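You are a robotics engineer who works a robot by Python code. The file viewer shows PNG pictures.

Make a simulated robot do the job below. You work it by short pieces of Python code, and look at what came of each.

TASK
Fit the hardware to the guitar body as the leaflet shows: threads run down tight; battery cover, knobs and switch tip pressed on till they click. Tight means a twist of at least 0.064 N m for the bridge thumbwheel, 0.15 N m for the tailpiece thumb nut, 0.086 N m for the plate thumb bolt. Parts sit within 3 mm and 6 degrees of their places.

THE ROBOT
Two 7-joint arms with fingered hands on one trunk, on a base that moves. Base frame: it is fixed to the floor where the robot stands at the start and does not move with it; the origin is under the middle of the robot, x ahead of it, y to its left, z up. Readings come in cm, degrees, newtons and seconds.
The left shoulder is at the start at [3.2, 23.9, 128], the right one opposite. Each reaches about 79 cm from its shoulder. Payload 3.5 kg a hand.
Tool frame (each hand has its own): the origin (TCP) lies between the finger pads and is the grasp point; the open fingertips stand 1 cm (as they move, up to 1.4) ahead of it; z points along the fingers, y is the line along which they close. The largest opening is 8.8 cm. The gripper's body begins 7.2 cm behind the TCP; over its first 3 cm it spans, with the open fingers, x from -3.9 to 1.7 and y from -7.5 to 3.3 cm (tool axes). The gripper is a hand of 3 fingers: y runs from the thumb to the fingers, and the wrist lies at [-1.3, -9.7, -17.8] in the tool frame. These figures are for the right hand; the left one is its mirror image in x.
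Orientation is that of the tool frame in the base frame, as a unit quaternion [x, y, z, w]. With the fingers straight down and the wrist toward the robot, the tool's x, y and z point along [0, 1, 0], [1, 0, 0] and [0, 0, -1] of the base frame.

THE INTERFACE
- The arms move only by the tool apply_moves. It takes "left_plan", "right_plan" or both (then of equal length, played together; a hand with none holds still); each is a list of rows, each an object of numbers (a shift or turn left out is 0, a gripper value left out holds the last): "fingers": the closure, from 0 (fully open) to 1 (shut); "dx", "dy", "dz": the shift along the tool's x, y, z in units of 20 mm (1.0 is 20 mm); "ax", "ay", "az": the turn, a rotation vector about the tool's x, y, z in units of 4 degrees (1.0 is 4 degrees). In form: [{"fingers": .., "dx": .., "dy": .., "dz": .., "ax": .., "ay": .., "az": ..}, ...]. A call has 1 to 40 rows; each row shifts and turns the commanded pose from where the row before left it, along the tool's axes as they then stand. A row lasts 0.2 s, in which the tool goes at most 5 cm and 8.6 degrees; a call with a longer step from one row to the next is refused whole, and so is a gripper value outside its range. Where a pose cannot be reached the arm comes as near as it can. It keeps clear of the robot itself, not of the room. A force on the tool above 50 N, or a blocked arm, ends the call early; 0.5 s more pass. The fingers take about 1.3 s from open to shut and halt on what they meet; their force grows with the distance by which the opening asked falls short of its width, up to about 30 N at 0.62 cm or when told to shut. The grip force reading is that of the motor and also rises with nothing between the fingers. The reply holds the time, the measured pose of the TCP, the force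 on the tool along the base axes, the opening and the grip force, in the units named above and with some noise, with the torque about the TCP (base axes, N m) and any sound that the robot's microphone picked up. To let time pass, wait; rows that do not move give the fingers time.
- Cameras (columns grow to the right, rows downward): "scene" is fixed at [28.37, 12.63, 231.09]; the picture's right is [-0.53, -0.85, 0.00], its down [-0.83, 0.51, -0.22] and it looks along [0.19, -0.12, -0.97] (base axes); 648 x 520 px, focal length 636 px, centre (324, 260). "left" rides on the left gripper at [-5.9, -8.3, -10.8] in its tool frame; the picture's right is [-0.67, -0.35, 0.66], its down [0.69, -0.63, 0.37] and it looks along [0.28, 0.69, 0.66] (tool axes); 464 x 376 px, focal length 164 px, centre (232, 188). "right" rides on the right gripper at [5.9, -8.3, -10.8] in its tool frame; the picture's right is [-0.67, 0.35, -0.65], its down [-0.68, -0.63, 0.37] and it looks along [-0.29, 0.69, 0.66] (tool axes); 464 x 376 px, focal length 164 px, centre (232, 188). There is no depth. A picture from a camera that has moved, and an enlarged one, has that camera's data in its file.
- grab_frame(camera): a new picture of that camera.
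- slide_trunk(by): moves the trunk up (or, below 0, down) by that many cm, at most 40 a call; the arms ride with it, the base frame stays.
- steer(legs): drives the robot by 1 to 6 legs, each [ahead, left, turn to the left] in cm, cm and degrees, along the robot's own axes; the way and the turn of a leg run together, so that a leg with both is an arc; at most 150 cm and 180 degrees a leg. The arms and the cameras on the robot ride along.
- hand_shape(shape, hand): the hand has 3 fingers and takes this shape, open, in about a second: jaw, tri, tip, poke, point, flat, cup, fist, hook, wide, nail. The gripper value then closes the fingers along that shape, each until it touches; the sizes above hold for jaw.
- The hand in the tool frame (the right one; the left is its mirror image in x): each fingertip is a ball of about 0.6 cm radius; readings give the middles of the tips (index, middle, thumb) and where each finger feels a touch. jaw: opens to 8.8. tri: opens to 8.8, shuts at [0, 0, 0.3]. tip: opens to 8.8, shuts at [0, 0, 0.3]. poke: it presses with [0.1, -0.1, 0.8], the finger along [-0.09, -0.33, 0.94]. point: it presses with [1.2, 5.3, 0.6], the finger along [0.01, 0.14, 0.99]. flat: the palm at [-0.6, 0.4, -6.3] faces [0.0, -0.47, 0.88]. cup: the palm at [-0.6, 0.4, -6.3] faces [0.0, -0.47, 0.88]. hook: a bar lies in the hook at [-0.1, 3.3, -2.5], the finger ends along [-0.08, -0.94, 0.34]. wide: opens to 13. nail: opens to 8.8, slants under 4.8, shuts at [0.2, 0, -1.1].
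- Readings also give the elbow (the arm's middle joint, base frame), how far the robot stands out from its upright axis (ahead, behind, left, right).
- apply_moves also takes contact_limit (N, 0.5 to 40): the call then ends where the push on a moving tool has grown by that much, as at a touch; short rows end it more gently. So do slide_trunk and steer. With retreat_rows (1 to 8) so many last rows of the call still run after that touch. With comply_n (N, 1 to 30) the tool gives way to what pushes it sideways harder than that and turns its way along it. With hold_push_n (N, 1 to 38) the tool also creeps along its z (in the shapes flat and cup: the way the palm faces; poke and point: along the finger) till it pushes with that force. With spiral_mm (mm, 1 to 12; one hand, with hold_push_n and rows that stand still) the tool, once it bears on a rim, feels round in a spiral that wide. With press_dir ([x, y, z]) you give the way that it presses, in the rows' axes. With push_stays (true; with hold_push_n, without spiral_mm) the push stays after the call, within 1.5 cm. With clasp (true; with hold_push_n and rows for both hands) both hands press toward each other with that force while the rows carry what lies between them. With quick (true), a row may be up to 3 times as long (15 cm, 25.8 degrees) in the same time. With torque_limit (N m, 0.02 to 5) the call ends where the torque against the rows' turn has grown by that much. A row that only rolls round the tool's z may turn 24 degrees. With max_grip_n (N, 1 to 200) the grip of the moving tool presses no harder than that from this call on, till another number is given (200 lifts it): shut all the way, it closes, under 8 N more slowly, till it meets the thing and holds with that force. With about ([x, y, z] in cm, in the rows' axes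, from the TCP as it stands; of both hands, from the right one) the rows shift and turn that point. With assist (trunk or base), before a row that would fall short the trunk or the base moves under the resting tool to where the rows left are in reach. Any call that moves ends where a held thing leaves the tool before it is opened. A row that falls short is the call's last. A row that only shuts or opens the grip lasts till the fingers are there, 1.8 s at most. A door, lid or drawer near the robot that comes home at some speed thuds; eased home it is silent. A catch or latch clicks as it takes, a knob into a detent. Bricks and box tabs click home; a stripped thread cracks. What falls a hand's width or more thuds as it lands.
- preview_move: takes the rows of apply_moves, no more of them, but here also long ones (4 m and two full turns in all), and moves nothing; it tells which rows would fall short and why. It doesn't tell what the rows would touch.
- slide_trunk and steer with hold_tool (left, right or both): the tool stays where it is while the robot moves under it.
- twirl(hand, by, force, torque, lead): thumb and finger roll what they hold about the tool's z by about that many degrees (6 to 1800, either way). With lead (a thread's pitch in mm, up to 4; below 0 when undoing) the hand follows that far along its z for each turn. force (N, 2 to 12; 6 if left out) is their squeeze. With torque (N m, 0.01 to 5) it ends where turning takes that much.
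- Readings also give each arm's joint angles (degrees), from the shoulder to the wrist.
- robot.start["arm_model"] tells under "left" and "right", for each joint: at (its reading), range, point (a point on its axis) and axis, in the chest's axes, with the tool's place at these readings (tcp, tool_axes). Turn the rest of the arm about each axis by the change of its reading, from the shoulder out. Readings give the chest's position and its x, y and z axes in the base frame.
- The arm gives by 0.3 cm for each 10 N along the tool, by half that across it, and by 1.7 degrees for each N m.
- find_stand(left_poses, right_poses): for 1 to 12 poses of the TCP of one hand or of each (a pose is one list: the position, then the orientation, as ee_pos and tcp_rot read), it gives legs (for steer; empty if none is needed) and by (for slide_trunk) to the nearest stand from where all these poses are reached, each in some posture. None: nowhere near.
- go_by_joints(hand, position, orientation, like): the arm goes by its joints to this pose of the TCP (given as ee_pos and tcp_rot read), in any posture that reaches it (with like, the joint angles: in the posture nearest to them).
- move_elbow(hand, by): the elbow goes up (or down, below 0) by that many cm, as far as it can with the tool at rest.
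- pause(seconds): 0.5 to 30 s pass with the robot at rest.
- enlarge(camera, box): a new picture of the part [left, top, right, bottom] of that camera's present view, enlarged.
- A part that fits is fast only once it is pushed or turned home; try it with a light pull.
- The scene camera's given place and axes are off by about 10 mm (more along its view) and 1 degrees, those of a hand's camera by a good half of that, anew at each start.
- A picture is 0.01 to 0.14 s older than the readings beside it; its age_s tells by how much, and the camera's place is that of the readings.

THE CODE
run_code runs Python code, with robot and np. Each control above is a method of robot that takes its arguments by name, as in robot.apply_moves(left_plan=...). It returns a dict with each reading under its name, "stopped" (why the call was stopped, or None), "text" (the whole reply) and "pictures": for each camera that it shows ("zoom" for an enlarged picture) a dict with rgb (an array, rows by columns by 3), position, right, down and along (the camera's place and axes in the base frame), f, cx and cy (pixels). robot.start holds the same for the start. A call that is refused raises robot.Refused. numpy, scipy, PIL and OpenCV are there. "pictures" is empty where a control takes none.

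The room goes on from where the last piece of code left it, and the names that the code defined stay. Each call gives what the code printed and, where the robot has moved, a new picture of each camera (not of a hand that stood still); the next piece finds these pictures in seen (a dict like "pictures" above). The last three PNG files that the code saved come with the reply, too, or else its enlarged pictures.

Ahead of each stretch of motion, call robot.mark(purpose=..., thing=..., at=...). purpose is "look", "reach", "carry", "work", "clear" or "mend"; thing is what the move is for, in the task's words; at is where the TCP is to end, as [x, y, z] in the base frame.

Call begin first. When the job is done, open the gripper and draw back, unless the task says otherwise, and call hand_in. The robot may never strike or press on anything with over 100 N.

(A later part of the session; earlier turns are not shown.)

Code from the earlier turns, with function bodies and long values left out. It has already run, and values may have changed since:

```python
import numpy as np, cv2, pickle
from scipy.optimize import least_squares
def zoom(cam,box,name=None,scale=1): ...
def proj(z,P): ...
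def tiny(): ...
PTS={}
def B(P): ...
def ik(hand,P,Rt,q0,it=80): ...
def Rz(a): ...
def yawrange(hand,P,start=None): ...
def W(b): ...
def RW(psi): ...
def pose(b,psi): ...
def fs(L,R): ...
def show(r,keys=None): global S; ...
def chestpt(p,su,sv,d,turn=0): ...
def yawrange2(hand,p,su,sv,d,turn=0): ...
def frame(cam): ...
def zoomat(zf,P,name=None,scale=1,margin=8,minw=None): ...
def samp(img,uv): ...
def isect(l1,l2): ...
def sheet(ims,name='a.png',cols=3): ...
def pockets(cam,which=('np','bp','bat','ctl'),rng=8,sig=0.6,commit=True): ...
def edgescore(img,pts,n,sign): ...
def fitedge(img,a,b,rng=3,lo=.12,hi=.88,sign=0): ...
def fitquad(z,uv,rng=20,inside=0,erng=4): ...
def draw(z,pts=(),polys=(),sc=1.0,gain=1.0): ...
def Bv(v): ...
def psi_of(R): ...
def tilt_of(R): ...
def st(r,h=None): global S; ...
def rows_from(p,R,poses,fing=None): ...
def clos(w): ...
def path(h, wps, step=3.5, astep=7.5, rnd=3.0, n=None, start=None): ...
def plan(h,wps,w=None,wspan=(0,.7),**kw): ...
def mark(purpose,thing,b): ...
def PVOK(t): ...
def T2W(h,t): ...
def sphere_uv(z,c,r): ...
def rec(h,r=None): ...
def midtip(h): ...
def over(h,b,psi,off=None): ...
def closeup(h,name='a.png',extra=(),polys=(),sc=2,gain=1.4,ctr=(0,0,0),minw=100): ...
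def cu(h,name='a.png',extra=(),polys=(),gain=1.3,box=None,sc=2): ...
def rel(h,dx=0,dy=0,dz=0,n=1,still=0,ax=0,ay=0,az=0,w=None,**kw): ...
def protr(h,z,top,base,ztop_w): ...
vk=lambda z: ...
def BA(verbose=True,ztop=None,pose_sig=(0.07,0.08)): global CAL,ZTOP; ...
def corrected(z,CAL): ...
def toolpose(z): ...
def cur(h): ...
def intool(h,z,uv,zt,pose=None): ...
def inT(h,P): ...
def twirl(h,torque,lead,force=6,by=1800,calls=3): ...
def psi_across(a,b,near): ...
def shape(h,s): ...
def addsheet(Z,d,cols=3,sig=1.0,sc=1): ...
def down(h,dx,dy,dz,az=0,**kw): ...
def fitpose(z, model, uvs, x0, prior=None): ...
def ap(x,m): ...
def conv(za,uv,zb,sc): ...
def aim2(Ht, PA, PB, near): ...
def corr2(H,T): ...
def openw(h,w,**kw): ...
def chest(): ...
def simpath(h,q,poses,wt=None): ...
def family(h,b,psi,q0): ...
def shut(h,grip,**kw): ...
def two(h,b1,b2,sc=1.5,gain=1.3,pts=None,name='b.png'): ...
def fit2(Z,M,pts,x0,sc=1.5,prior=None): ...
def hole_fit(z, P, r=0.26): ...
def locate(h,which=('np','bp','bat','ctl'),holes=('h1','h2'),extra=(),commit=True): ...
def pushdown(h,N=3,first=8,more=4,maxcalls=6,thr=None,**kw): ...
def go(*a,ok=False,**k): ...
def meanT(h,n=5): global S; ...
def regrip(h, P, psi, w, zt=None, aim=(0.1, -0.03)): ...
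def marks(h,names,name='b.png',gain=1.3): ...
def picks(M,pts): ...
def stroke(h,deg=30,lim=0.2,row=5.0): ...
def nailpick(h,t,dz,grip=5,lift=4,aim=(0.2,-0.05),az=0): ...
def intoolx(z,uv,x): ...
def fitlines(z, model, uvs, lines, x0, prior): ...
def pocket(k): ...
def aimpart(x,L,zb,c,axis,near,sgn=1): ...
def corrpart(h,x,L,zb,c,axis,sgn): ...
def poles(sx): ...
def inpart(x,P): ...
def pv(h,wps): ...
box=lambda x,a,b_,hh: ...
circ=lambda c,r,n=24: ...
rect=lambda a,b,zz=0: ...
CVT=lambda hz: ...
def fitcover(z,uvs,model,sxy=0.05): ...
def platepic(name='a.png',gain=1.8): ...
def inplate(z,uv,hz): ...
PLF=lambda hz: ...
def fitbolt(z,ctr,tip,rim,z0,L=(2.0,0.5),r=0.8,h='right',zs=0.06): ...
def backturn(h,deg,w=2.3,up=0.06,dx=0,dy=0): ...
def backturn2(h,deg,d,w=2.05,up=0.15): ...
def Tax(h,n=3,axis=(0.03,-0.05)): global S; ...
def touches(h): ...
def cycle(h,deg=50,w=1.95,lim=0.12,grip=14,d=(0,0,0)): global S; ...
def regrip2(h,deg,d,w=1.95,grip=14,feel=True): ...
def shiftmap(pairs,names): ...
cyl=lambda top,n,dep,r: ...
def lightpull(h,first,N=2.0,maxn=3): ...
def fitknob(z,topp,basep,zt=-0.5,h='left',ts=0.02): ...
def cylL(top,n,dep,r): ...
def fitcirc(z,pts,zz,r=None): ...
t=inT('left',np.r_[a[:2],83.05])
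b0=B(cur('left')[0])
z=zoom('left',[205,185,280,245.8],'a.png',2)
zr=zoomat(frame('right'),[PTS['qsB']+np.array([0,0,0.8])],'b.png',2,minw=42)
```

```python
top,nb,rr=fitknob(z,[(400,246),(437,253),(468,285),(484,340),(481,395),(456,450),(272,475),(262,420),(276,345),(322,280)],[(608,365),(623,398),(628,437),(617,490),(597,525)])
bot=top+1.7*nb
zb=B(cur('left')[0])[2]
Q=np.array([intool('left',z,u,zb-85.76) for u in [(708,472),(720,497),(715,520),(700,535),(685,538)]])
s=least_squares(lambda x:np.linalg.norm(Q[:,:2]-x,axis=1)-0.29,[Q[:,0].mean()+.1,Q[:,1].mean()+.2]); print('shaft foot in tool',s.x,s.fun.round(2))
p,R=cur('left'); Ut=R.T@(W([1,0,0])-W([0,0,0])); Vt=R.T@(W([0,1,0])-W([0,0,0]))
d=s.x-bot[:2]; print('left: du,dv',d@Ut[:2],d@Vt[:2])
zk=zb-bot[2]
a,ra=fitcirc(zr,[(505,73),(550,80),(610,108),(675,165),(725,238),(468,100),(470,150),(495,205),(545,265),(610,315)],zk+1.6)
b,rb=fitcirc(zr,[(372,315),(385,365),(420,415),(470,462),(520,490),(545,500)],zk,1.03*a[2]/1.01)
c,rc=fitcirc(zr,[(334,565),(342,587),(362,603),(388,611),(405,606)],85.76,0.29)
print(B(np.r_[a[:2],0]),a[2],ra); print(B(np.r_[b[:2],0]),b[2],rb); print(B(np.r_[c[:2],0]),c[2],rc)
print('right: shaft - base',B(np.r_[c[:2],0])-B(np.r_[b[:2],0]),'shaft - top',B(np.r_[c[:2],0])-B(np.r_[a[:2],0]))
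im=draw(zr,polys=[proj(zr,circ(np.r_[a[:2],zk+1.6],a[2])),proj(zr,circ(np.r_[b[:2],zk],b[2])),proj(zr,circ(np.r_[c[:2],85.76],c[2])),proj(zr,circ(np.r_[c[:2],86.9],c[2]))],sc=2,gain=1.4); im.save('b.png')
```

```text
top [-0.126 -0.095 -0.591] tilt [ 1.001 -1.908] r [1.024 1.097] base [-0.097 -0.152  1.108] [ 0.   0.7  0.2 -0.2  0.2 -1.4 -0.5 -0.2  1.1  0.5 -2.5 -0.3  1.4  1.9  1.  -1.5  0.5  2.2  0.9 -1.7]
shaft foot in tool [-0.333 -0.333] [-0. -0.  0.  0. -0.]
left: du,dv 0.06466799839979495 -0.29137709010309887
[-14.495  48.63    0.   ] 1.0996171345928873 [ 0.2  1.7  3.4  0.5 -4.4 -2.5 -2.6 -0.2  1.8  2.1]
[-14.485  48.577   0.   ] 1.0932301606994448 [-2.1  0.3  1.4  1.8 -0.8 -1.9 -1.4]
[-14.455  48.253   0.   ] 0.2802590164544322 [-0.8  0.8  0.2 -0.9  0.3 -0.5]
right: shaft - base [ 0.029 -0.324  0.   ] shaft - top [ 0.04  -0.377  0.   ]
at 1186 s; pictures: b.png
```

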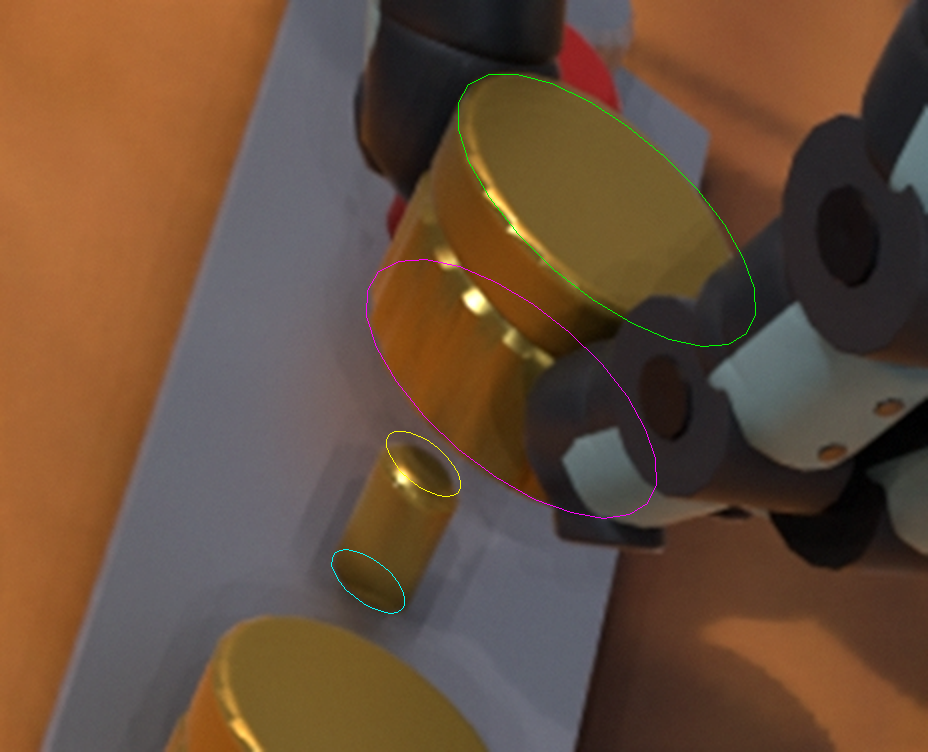

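```python
dd=0.05*Ut+(-0.30)*Vt
rows=[dict(dx=float(dd[0]/2/2),dy=float(dd[1]/2/2),dz=0.25/2,ax=-1.7/4/2,ay=-3.0/4/2)]*2+[dict(dz=0.2/2)]
r=robot.apply_moves(left_plan=rows,about=[float(x) for x in bot],contact_limit=3); st(r,'left')
print('base',B(T2W('left',bot[None])[0]))
z=zoom('left',[205,185,280,245.8],'a.png',2)
zr=zoomat(frame('right'),[PTS['qsB']+np.array([0,0,0.6])],'b.png',2,minw=42)
```

```text
L t=1186.5 b=[-14.63  48.53  88.3 ] psi=-40.0 tilt=[ 3.4 -0.8] F=[ 0.1 -0.9 -0.4] T=[-0.02  0.01  0.  ] w=1.12 gf=16.8 tips=[[-0.68, 0.96, 0.24], [0.84, 0.91, 0.34], [0.07, -1.39, 0.22]] q=[56, 40, -55, 135, 68, -99, 82] elb=[-50.  41.  98.]
  > left_touch: [[-0.57, 0.84, 0.39], [0.6, 0.59, 0.16], [0.0, -1.12, 0.17]]
  > left joints allow a turn about the tool's z of: [300.0, -50.0]
base [-14.593  48.338  87.199]
at 1187 s; pictures: scene, left, a.png, b.png
```

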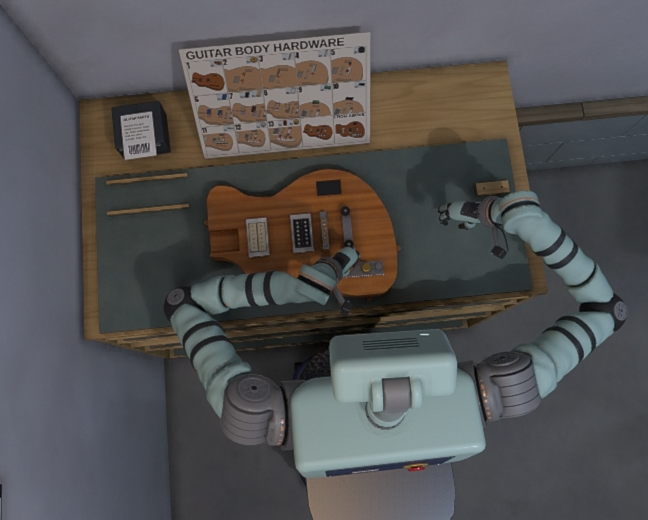

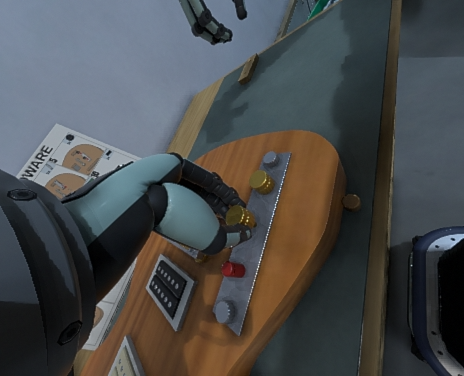

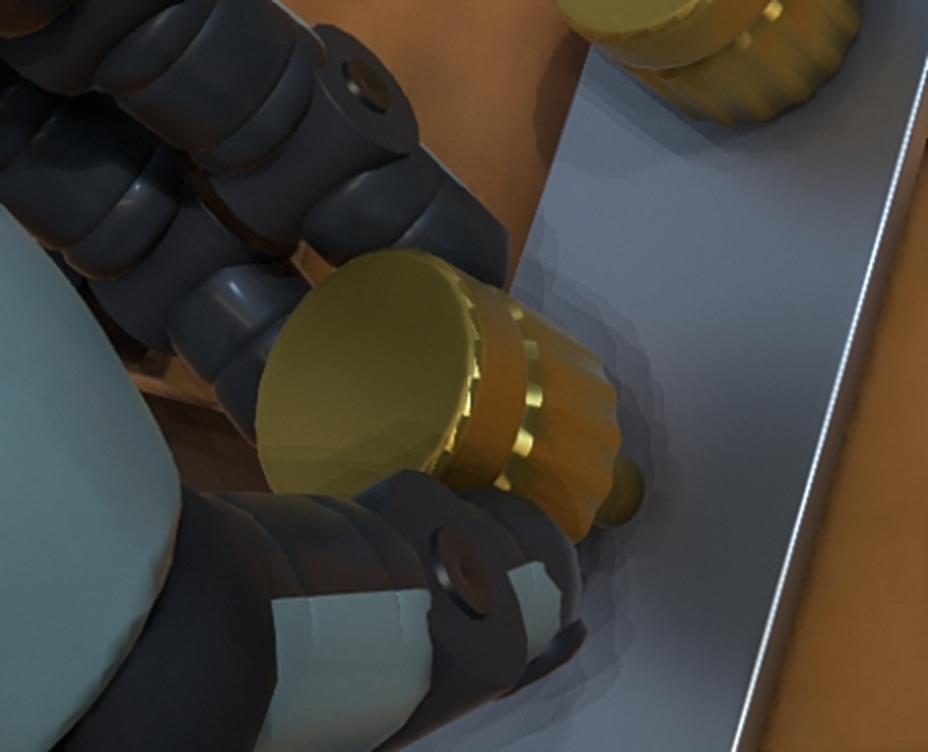

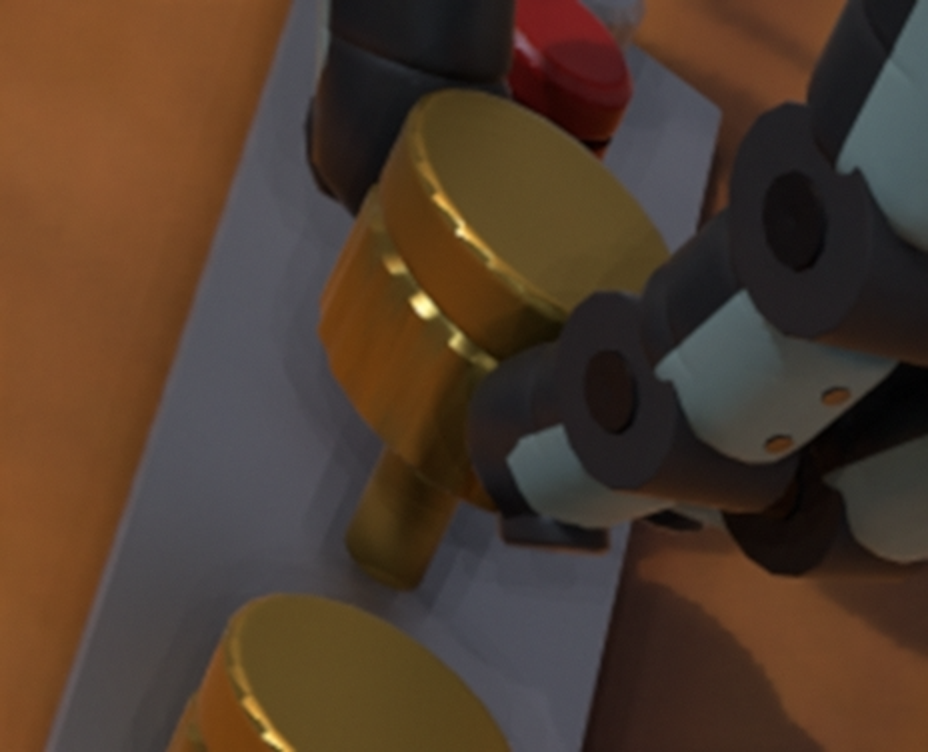

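```python
top,nb,rr=fitknob(z,[(395,250),(432,257),(462,288),(477,342),(474,397),(449,452),(267,478),(256,422),(270,348),(316,284)],[(600,368),(616,400),(620,440),(609,495),(588,532)])
bot=top+1.7*nb; Pb=T2W('left',bot[None])[0]
c1,r1=fitcirc(z,[(632,461),(643,485),(639,508),(625,523),(608,526)],85.76,0.29)
print('left: shaft - base',B(np.r_[c1[:2],Pb[2]])-B(Pb),r1)
zk=Pb[2]
a,ra=fitcirc(zr,[(458,88),(500,96),(560,126),(620,183),(667,250),(420,112),(424,165),(455,228),(495,270),(560,316)],zk+1.6)
b,rb=fitcirc(zr,[(320,328),(333,375),(370,427),(420,473),(465,500),(495,511)],zk,1.06)
c,rc=fitcirc(zr,[(346,542),(354,564),(374,580),(400,589),(417,584)],85.76,0.29)
print(B(np.r_[a[:2],0]),a[2],ra); print(B(np.r_[b[:2],0]),b[2],rb); print(B(np.r_[c[:2],0]),c[2],rc)
print('right: shaft - base',B(np.r_[c[:2],0])-B(np.r_[b[:2],0]),'shaft - top',B(np.r_[c[:2],0])-B(np.r_[a[:2],0]))
```

```text
top [-0.073 -0.073 -0.59 ] tilt [ 1.349 -2.068] r [1.021 1.095] base [-0.033 -0.135  1.108] [-0.1  0.8  0.4 -0.3  0.1 -1.5 -0.8 -0.1  1.3  0.5 -2.7 -0.1  1.   1.9  1.3 -1.5  0.4  2.2  1.2 -1.8]
left: shaft - base [ 0.082 -0.074  0.   ] [ 0.  -0.4  0.3  0.3 -0.4 -0.3]
[-14.753  48.343   0.   ] 1.0240841118177804 [ 0.7  1.8  2.9 -1.1 -2.7 -2.1 -3.1  0.9  1.5  1.3]
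[-14.612  48.309   0.   ] 1.0454898366012533 [-0.9  0.   0.4  0.9  0.1 -1.3 -0.7]
[-14.467  48.262   0.   ] 0.281236716444515 [-0.7  0.8  0.  -0.7  0.2 -0.4]
right: shaft - base [ 0.145 -0.048  0.   ] shaft - top [ 0.286 -0.082  0.   ]
at 1187 s; pictures: none, as the robot has not moved
```

```python
mark('work','second knob',[-14.5,48.45,87.0])
p,R=cur('left'); Ut=R.T@(W([1,0,0])-W([0,0,0])); Vt=R.T@(W([0,1,0])-W([0,0,0])); Dn=R.T@np.array([0,0,-1.])
dd=0.10*Ut-0.05*Vt
rows=[dict(dx=float(dd[0]/2),dy=float(dd[1]/2),dz=float(dd[2]/2))]+[{'dx':0}]*8
r=robot.apply_moves(left_plan=rows,hold_push_n=3,press_dir=[float(x) for x in Dn]); st(r,'left')
z=zoom('left',[205,185,280,245.8],'a.png',2)
zr=zoomat(frame('right'),[PTS['qsB']+np.array([0,0,0.6])],'b.png',2,minw=42)
```

```text
L t=1188.6 b=[-14.64  48.44  87.36] psi=-40.0 tilt=[ 3.4 -0.7] F=[-0.4 -0.4  0.5] T=[0.   0.   0.01] w=1.12 gf=16.4 tips=[[-0.68, 0.96, 0.24], [0.84, 0.91, 0.34], [0.07, -1.39, 0.22]] q=[55, 40, -56, 134, 66, -98, 81] elb=[-50.  41.  97.]
  > left_mean force: [0.11, -0.08, -0.49]
  > left_touch: [[-0.56, 0.68, 0.36], [0.53, 0.65, 0.19], [0.01, -1.18, 0.26]]
  > right_mean force: [-0.08, 0.09, 0.04]
  > left joints allow a turn about the tool's z of: [300.0, -50.0]
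at 1189 s; pictures: scene, left, a.png, b.png
```

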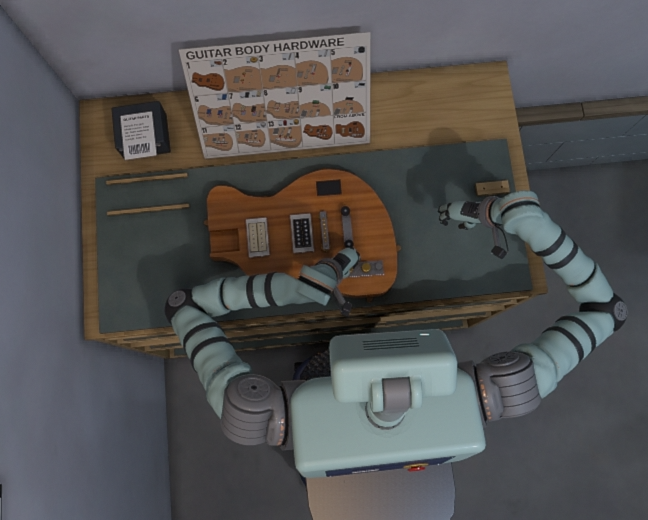

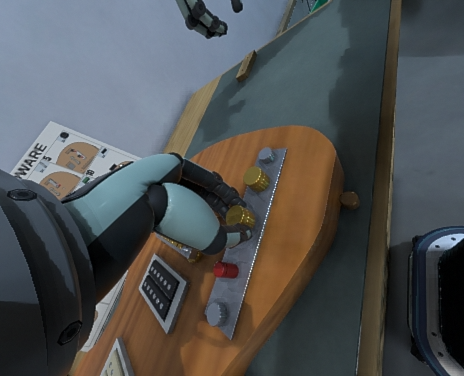

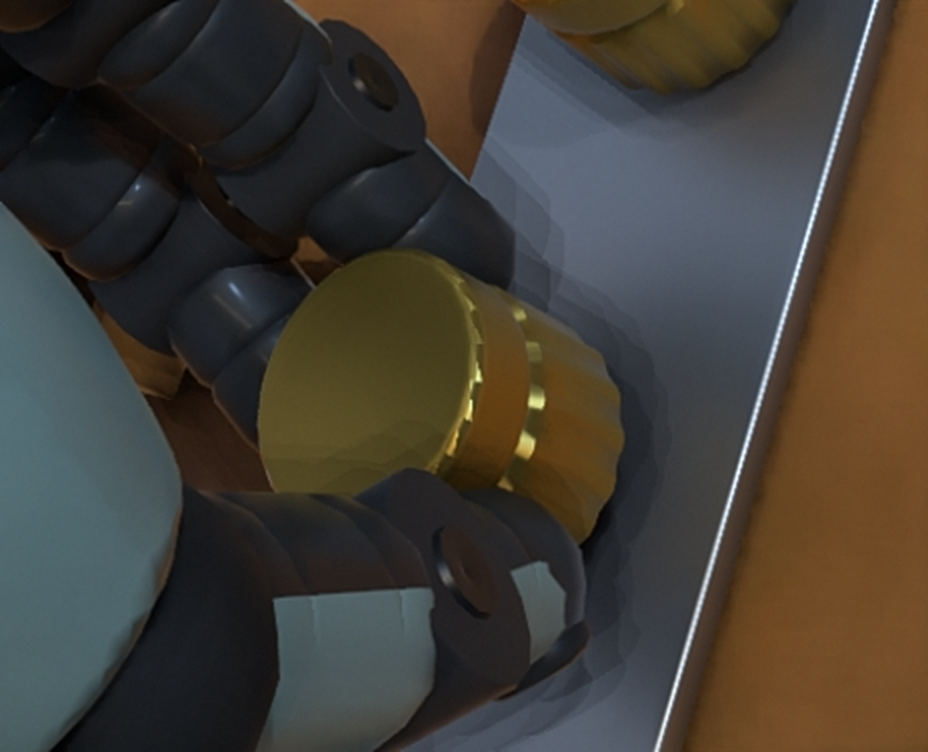

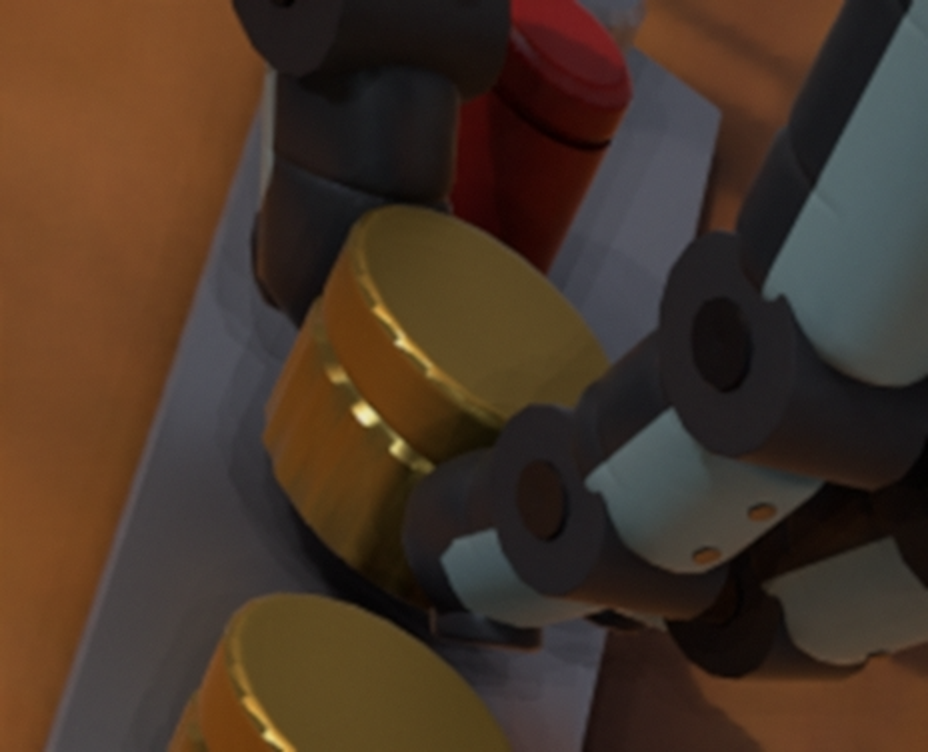

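```python
r=robot.apply_moves(left_plan=[{'dx':0}]*3,hold_push_n=5,press_dir=[float(x) for x in Dn]); st(r,'left')
r=robot.apply_moves(left_plan=[{'dx':0}]*6,hold_push_n=12,press_dir=[float(x) for x in Dn]); st(r,'left')
z=zoom('left',[205,185,280,245.8],'a.png',2)
zr=zoomat(frame('right'),[PTS['qsB']+np.array([0,0,0.6])],'b.png',2,minw=42)
```

```text
L t=1189.5 b=[-14.47  48.52  87.13] psi=-40.0 tilt=[ 3.4 -0.6] F=[0.2 1.3 3. ] T=[ 0.02 -0.04 -0.02] w=1.14 gf=16.8 tips=[[-0.68, 0.96, 0.24], [0.84, 0.91, 0.34], [0.07, -1.39, 0.22]] q=[54, 40, -56, 134, 65, -97, 81] elb=[-50.  41.  97.]
  > left_mean force: [0.28, -0.3, 0.14]
  > left_touch: [[-0.66, 0.69, 0.37], [0.57, 0.69, 0.41], [-0.06, -1.14, 0.27]]
  > right_mean force: [0.24, -0.06, -0.16]
  > left joints allow a turn about the tool's z of: [300.0, -40.0]
L t=1190.9 b=[-14.61  48.47  86.95] psi=-40.0 tilt=[ 3.5 -0.5] F=[ 0.4  1.7 12.1] T=[ 0.05 -0.03  0.01] w=1.14 gf=15.4 tips=[[-0.68, 0.96, 0.24], [0.84, 0.91, 0.34], [0.07, -1.39, 0.22]] q=[54, 40, -56, 134, 64, -97, 80] elb=[-51.  41.  97.]
  > left_mean force: [1.32, -0.3, 9.07]
  > left_touch: [[-0.59, 0.67, 0.35], [0.55, 0.58, 0.44], [0.06, -1.09, 0.1]]
  > right_mean force: [0.12, -0.11, -0.03]
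  > left joints allow a turn about the tool's z of: [300.0, -40.0]
  > heard: snap
at 1191 s; pictures: scene, left, a.png, b.png
```

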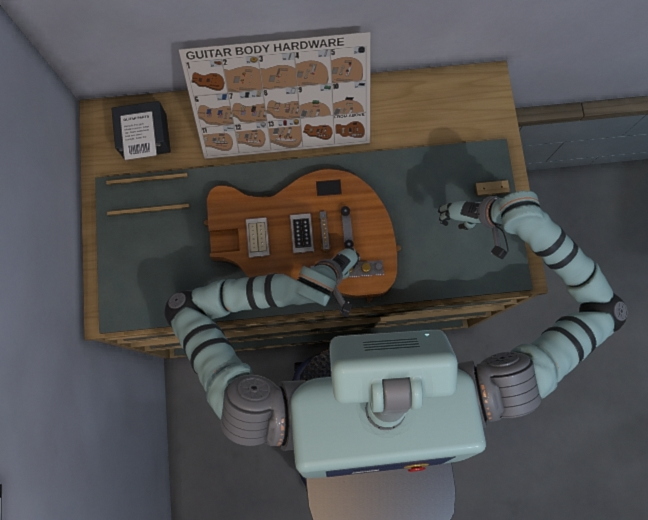

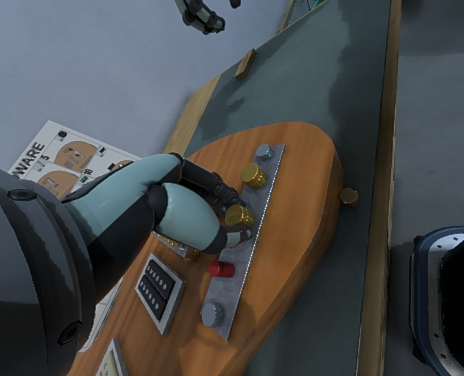

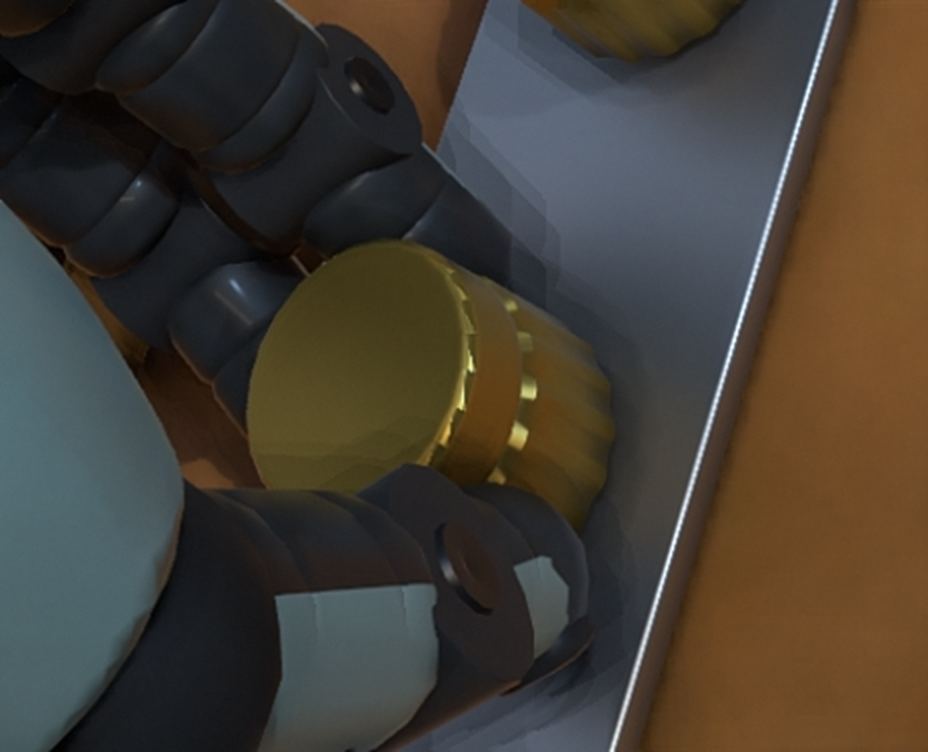

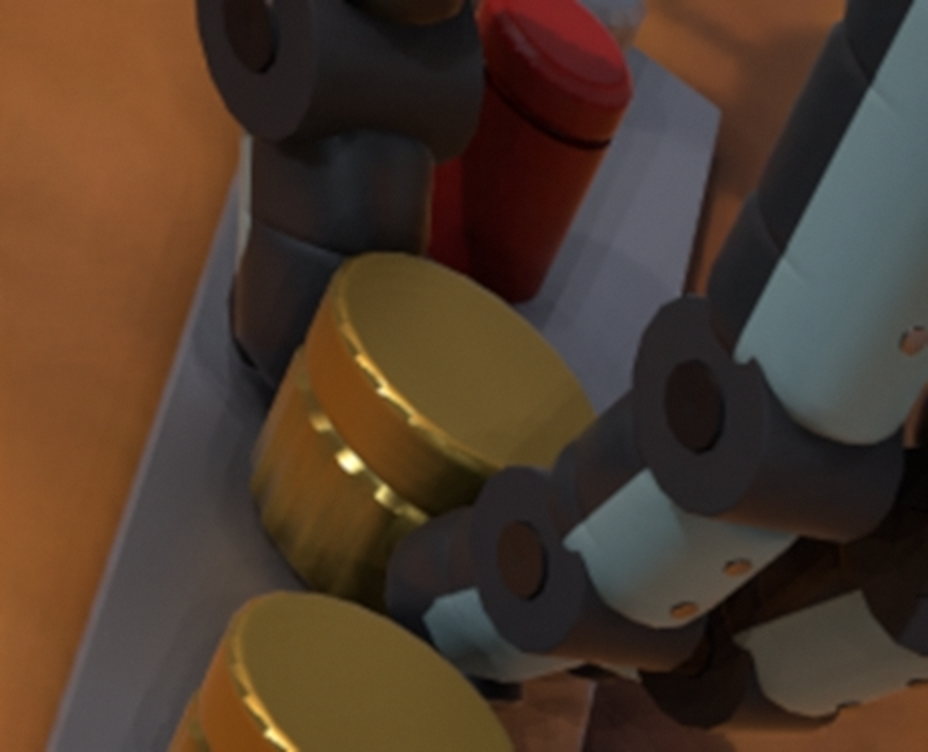

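```python
r=lightpull('left',0.55,1.5)
zr=zoomat(frame('right'),[PTS['qsB']+np.array([0,0,0.6])],'b.png',2,minw=42)
```

```text
L t=1191.8 b=[-14.63  48.57  86.99] psi=-40.0 tilt=[ 3.4 -0.6] F=[ 0.7  0.4 -1.2] T=[ 0.    0.02 -0.04] w=1.13 gf=15.9 tips=[[-0.68, 0.96, 0.24], [0.62, 0.89, 0.28], [-0.07, -1.39, 0.17]] q=[54, 40, -56, 134, 65, -97, 81] elb=[-51.  41.  97.]
  > left_mean force: [-0.96, -1.33, -0.41]
  > left_touch: [[-0.58, 0.76, 0.3], [0.54, 0.54, 0.31], [-0.09, -1.13, 0.26]]
  > right_mean force: [0.25, -0.15, 0.03]
  > left joints allow a turn about the tool's z of: [300.0, -40.0]
L t=1192.7 b=[-14.65  48.53  87.  ] psi=-40.0 tilt=[ 3.4 -0.6] F=[ 1.5  2.1 -1.2] T=[ 0.03 -0.01 -0.02] w=1.09 gf=15.9 tips=[[-0.8, 0.89, 0.4], [0.62, 0.89, 0.28], [-0.07, -1.39, 0.17]] q=[54, 40, -56, 134, 64, -97, 81] elb=[-51.  41.  97.]
  > left_mean force: [0.97, -2.26, -1.85]
  > left_touch: [[-0.55, 0.82, 0.23], [0.53, 0.58, 0.39], [-0.03, -1.1, 0.22]]
  > right_mean force: [-0.17, 0.19, -0.12]
  > left joints allow a turn about the tool's z of: [300.0, -40.0]
pull [0.97, -2.26, -1.85] [49.99, -6.99, 87.03]
at 1193 s; pictures: scene, b.png
```

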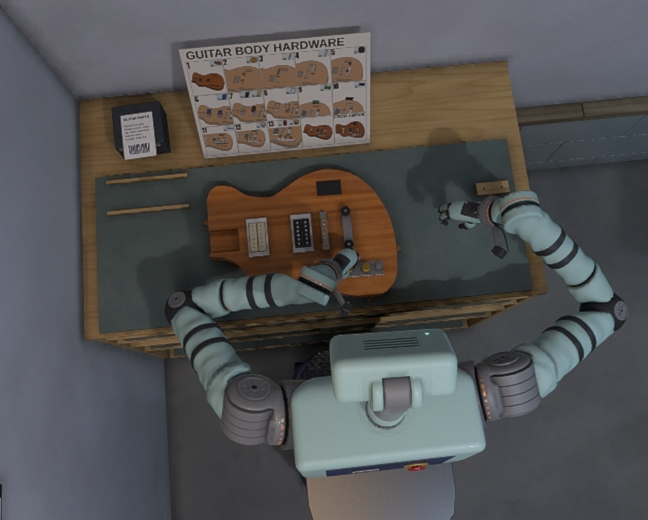

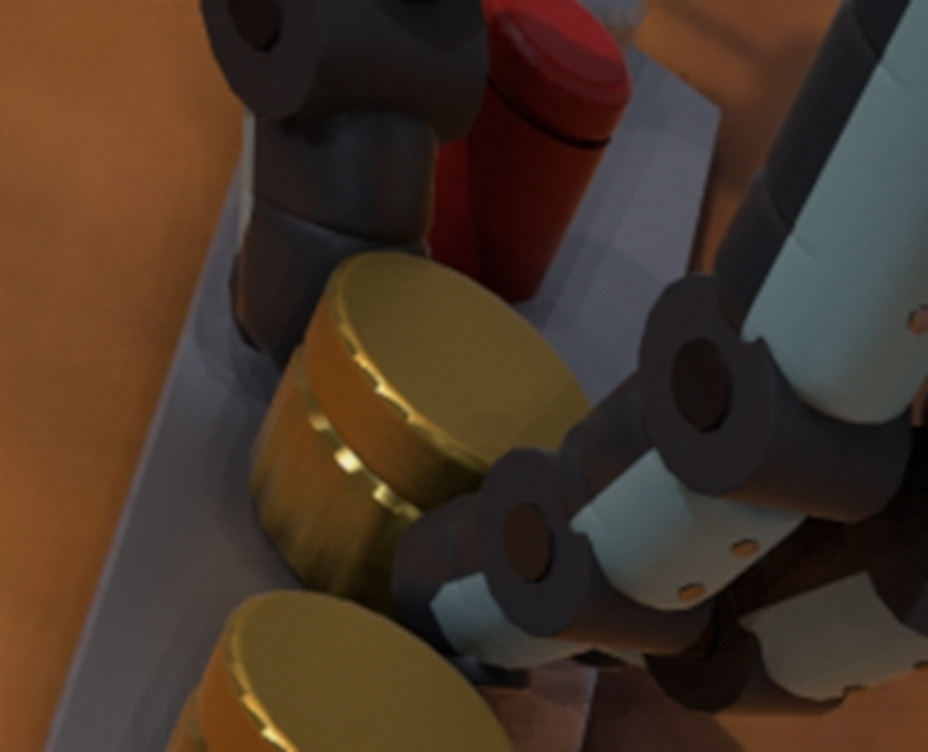

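```python
mark('clear','second knob',[-48,54,98])
openw('left',2.6)
b0=B(cur('left')[0])
go('left',[(b0[0],b0[1],89.5,-40)],n=2)
z1=zoom('left',[185,120,340,340-94.4],None,1)
r=go('left',[(b0[0]-1.5,b0[1]+1,93,-40),(-28,55,96,-40),(-48,55,98,-40)],w=6,wspan=(.15,.7))
zs=zoom('scene',[195,140,415,316.5],'a.png',2)
zl=zoom('scene',[172,20,382,188.5],'b.png',2)
```

```text
L t=1193.9 b=[-14.66  48.41  86.95] psi=-39.9 tilt=[ 3.4 -0.8] F=[ 0.4  0.3 -0.5] T=[-0.01 -0.   -0.02] w=2.74 gf=0.1 tips=[[-0.7, 1.88, 0.35], [0.7, 1.95, 0.38], [-0.05, -2.0, 0.17]] q=[54, 40, -56, 134, 65, -97, 81] elb=[-51.  41.  97.]
  > left_mean force: [0.59, -1.02, -0.63]
  > right_mean force: [0.03, -0.13, -0.06]
  > left joints allow a turn about the tool's z of: [300.0, -40.0]
L t=1194.7 b=[-14.62  48.4   89.6 ] psi=-40.0 tilt=[ 0.2 -0.1] F=[-0.7  0.3 -0.4] T=[ 0.03 -0.03  0.01] w=2.76 gf=0.1 tips=[[-0.7, 1.88, 0.35], [0.7, 1.95, 0.38], [-0.05, -2.0, 0.17]] q=[61, 39, -56, 135, 73, -105, 87] elb=[-50.  43. 100.]
  > left joints allow a turn about the tool's z of: [160.0, -40.0]
L t=1198.2 b=[-48.    55.03  97.99] psi=-40.0 tilt=[0.  0.1] F=[ 0.4 -1.  -0.8] T=[ 0.01  0.   -0.02] w=5.82 gf=0.1 tips=[[-0.64, 3.63, 0.31], [0.63, 3.65, 0.25], [0.06, -3.68, 0.22]] q=[14, 87, 5, 116, 118, -74, 9] elb=[-67.  22. 111.]
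  > left joints allow a turn about the tool's z of: [60.0, -100.0]
at 1198 s; pictures: scene, left, a.png, b.png
```

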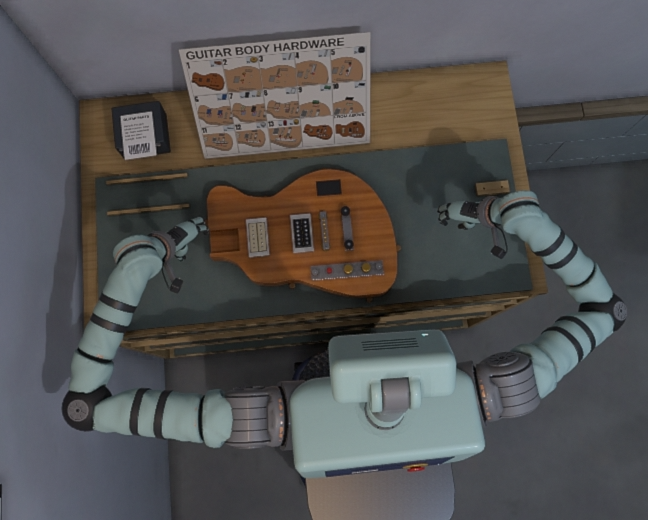

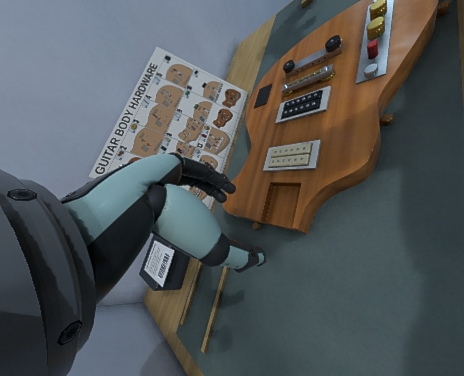

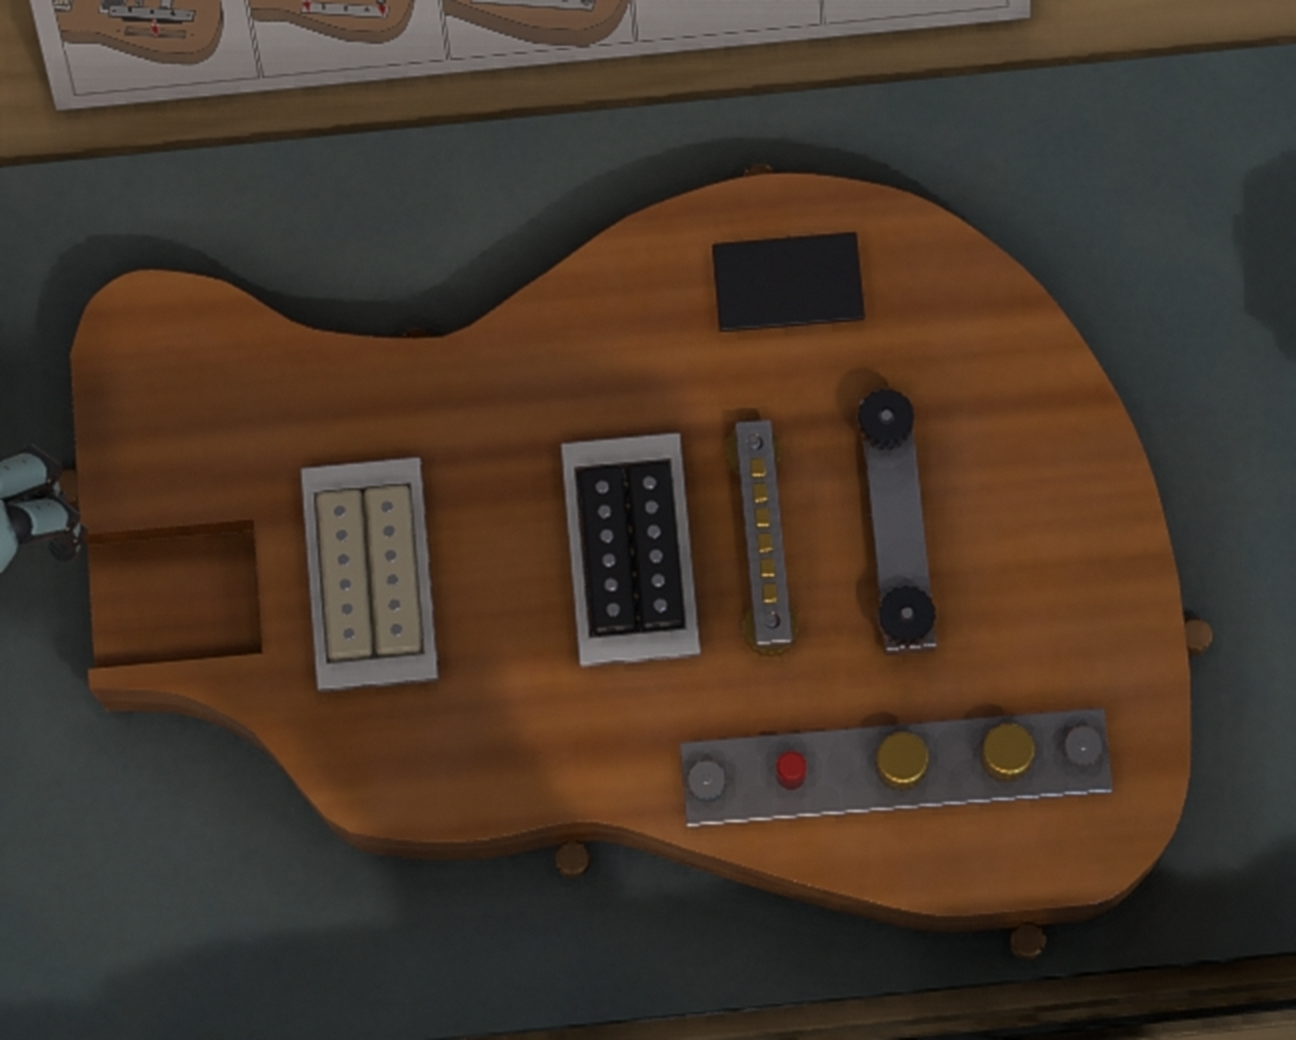

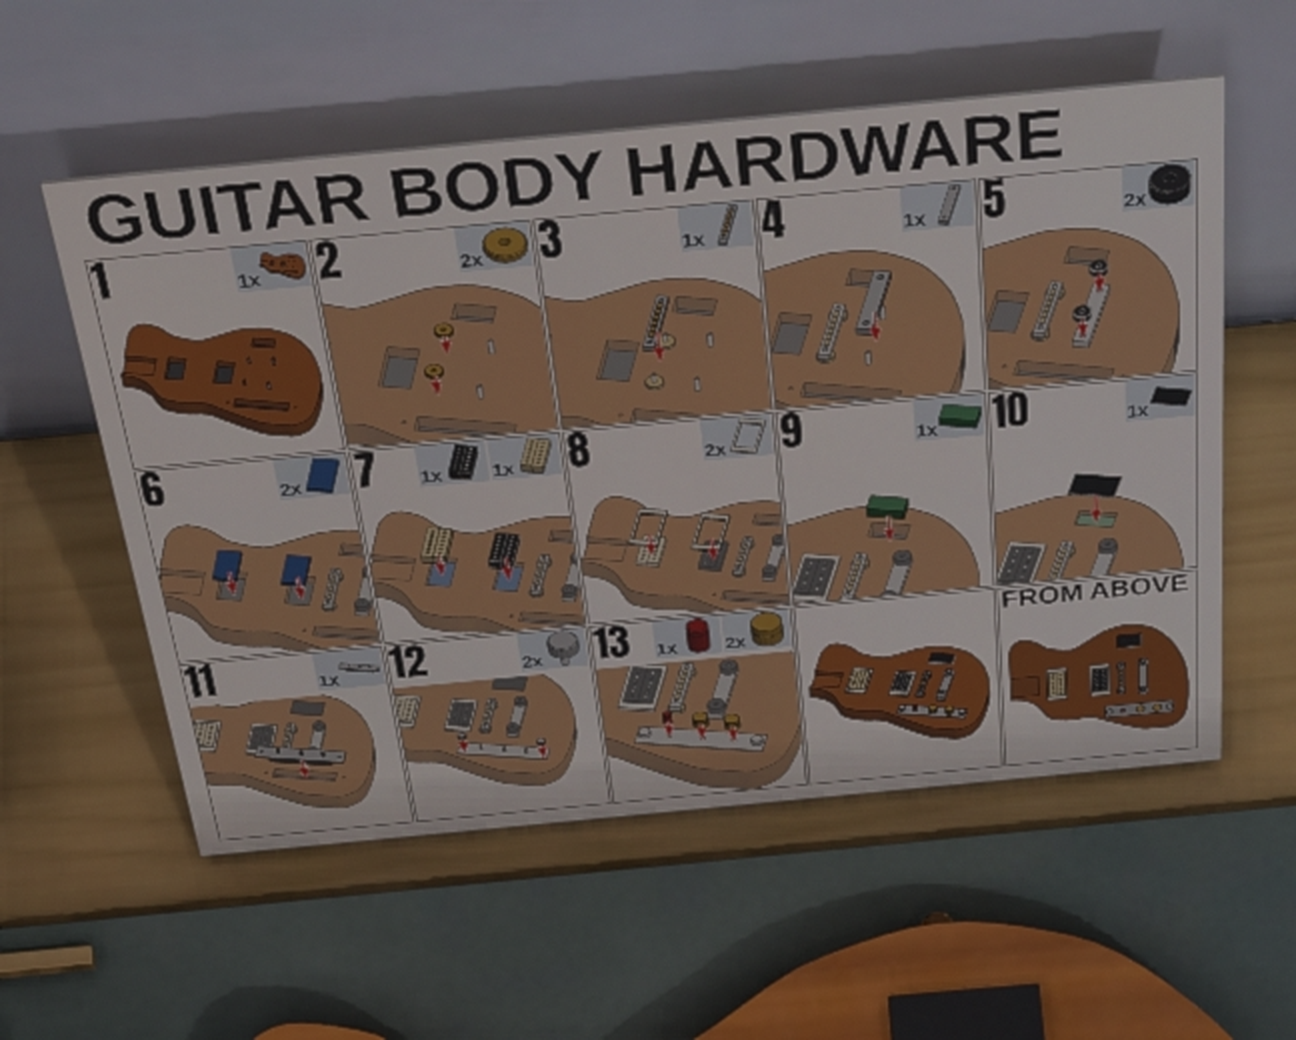

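```python
zl=zoom('left',[245,0,405,129.7],None,1); draw(zl,sc=2.4,gain=1.3).save('a.png')
zl=zoom('left',[335,0,425,73],None,1); draw(zl,sc=2,gain=1.3).save('c.png')
zr=zoomat(frame('right'),[PTS['qNL'],PTS['qNR'],PTS['qFR'],PTS['tN'],PTS['tF'],PTS['bF']],None,1,margin=22); draw(zr,sc=2.4,gain=1.4).save('b.png')
```

```text
at 1198 s; pictures: a.png, c.png, b.png
```

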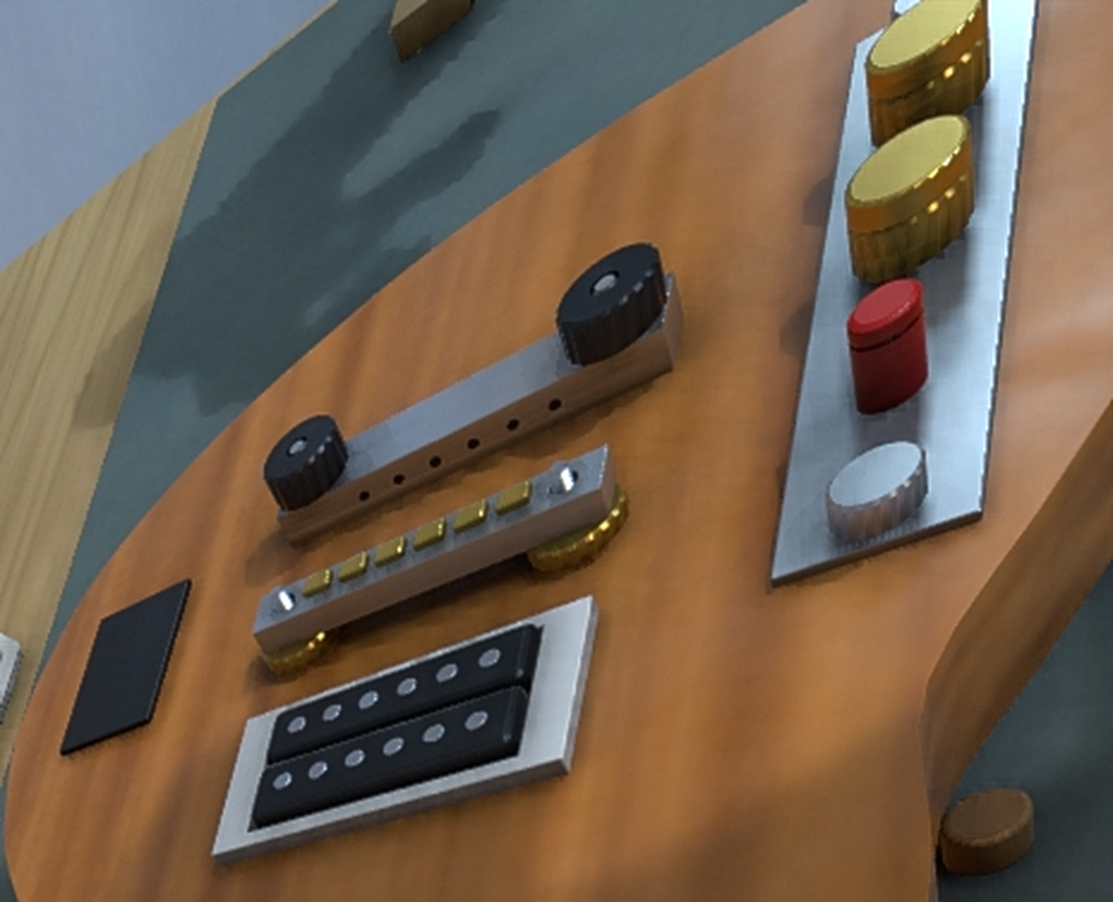

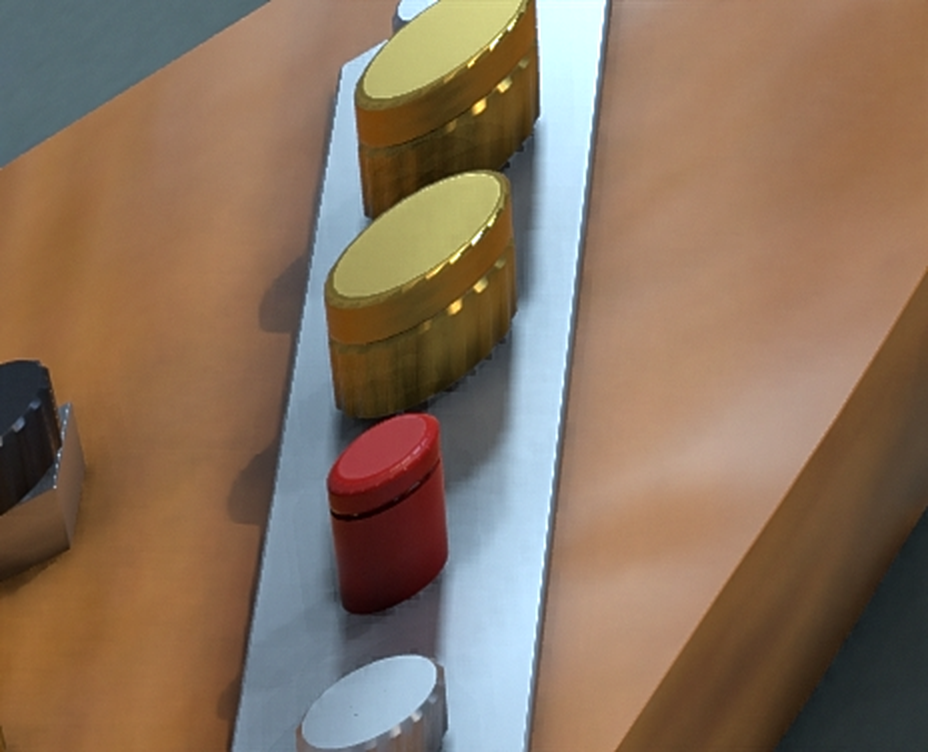

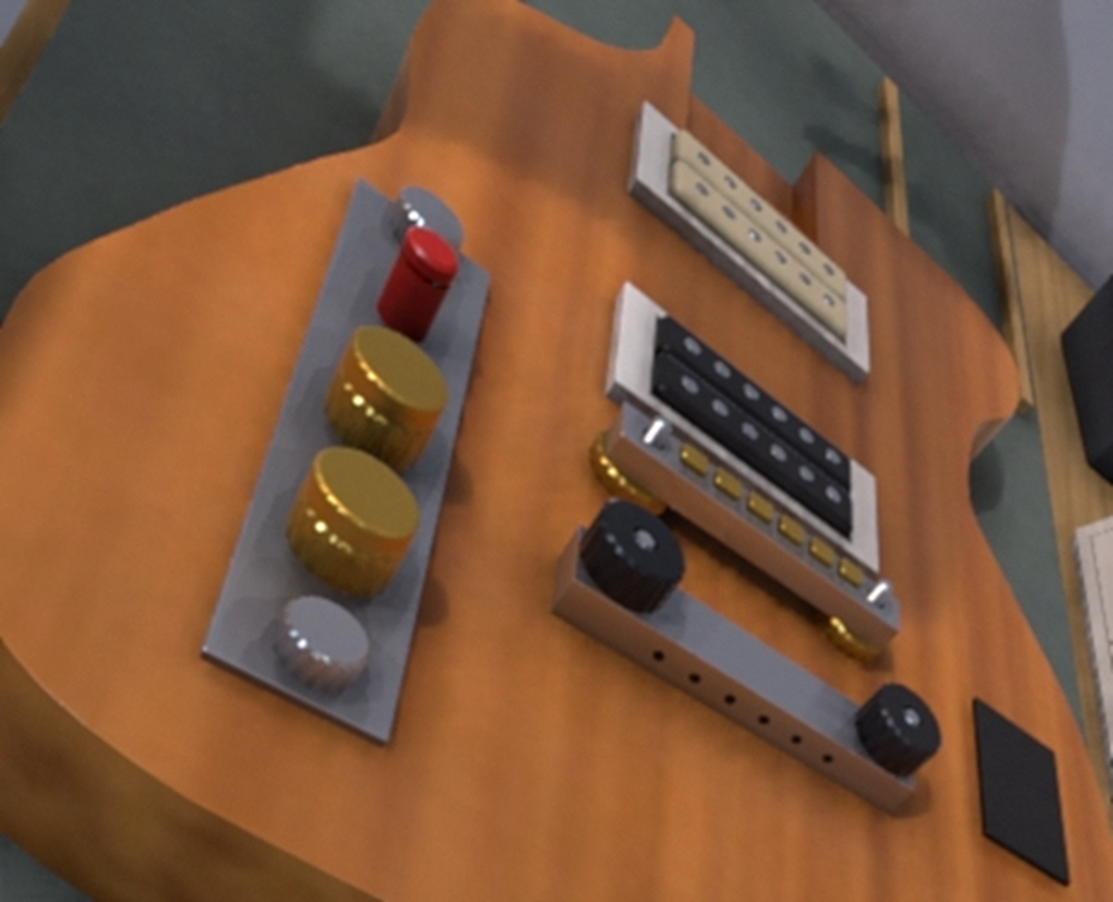

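Request:
hand_in()

```text
Handed in.
```

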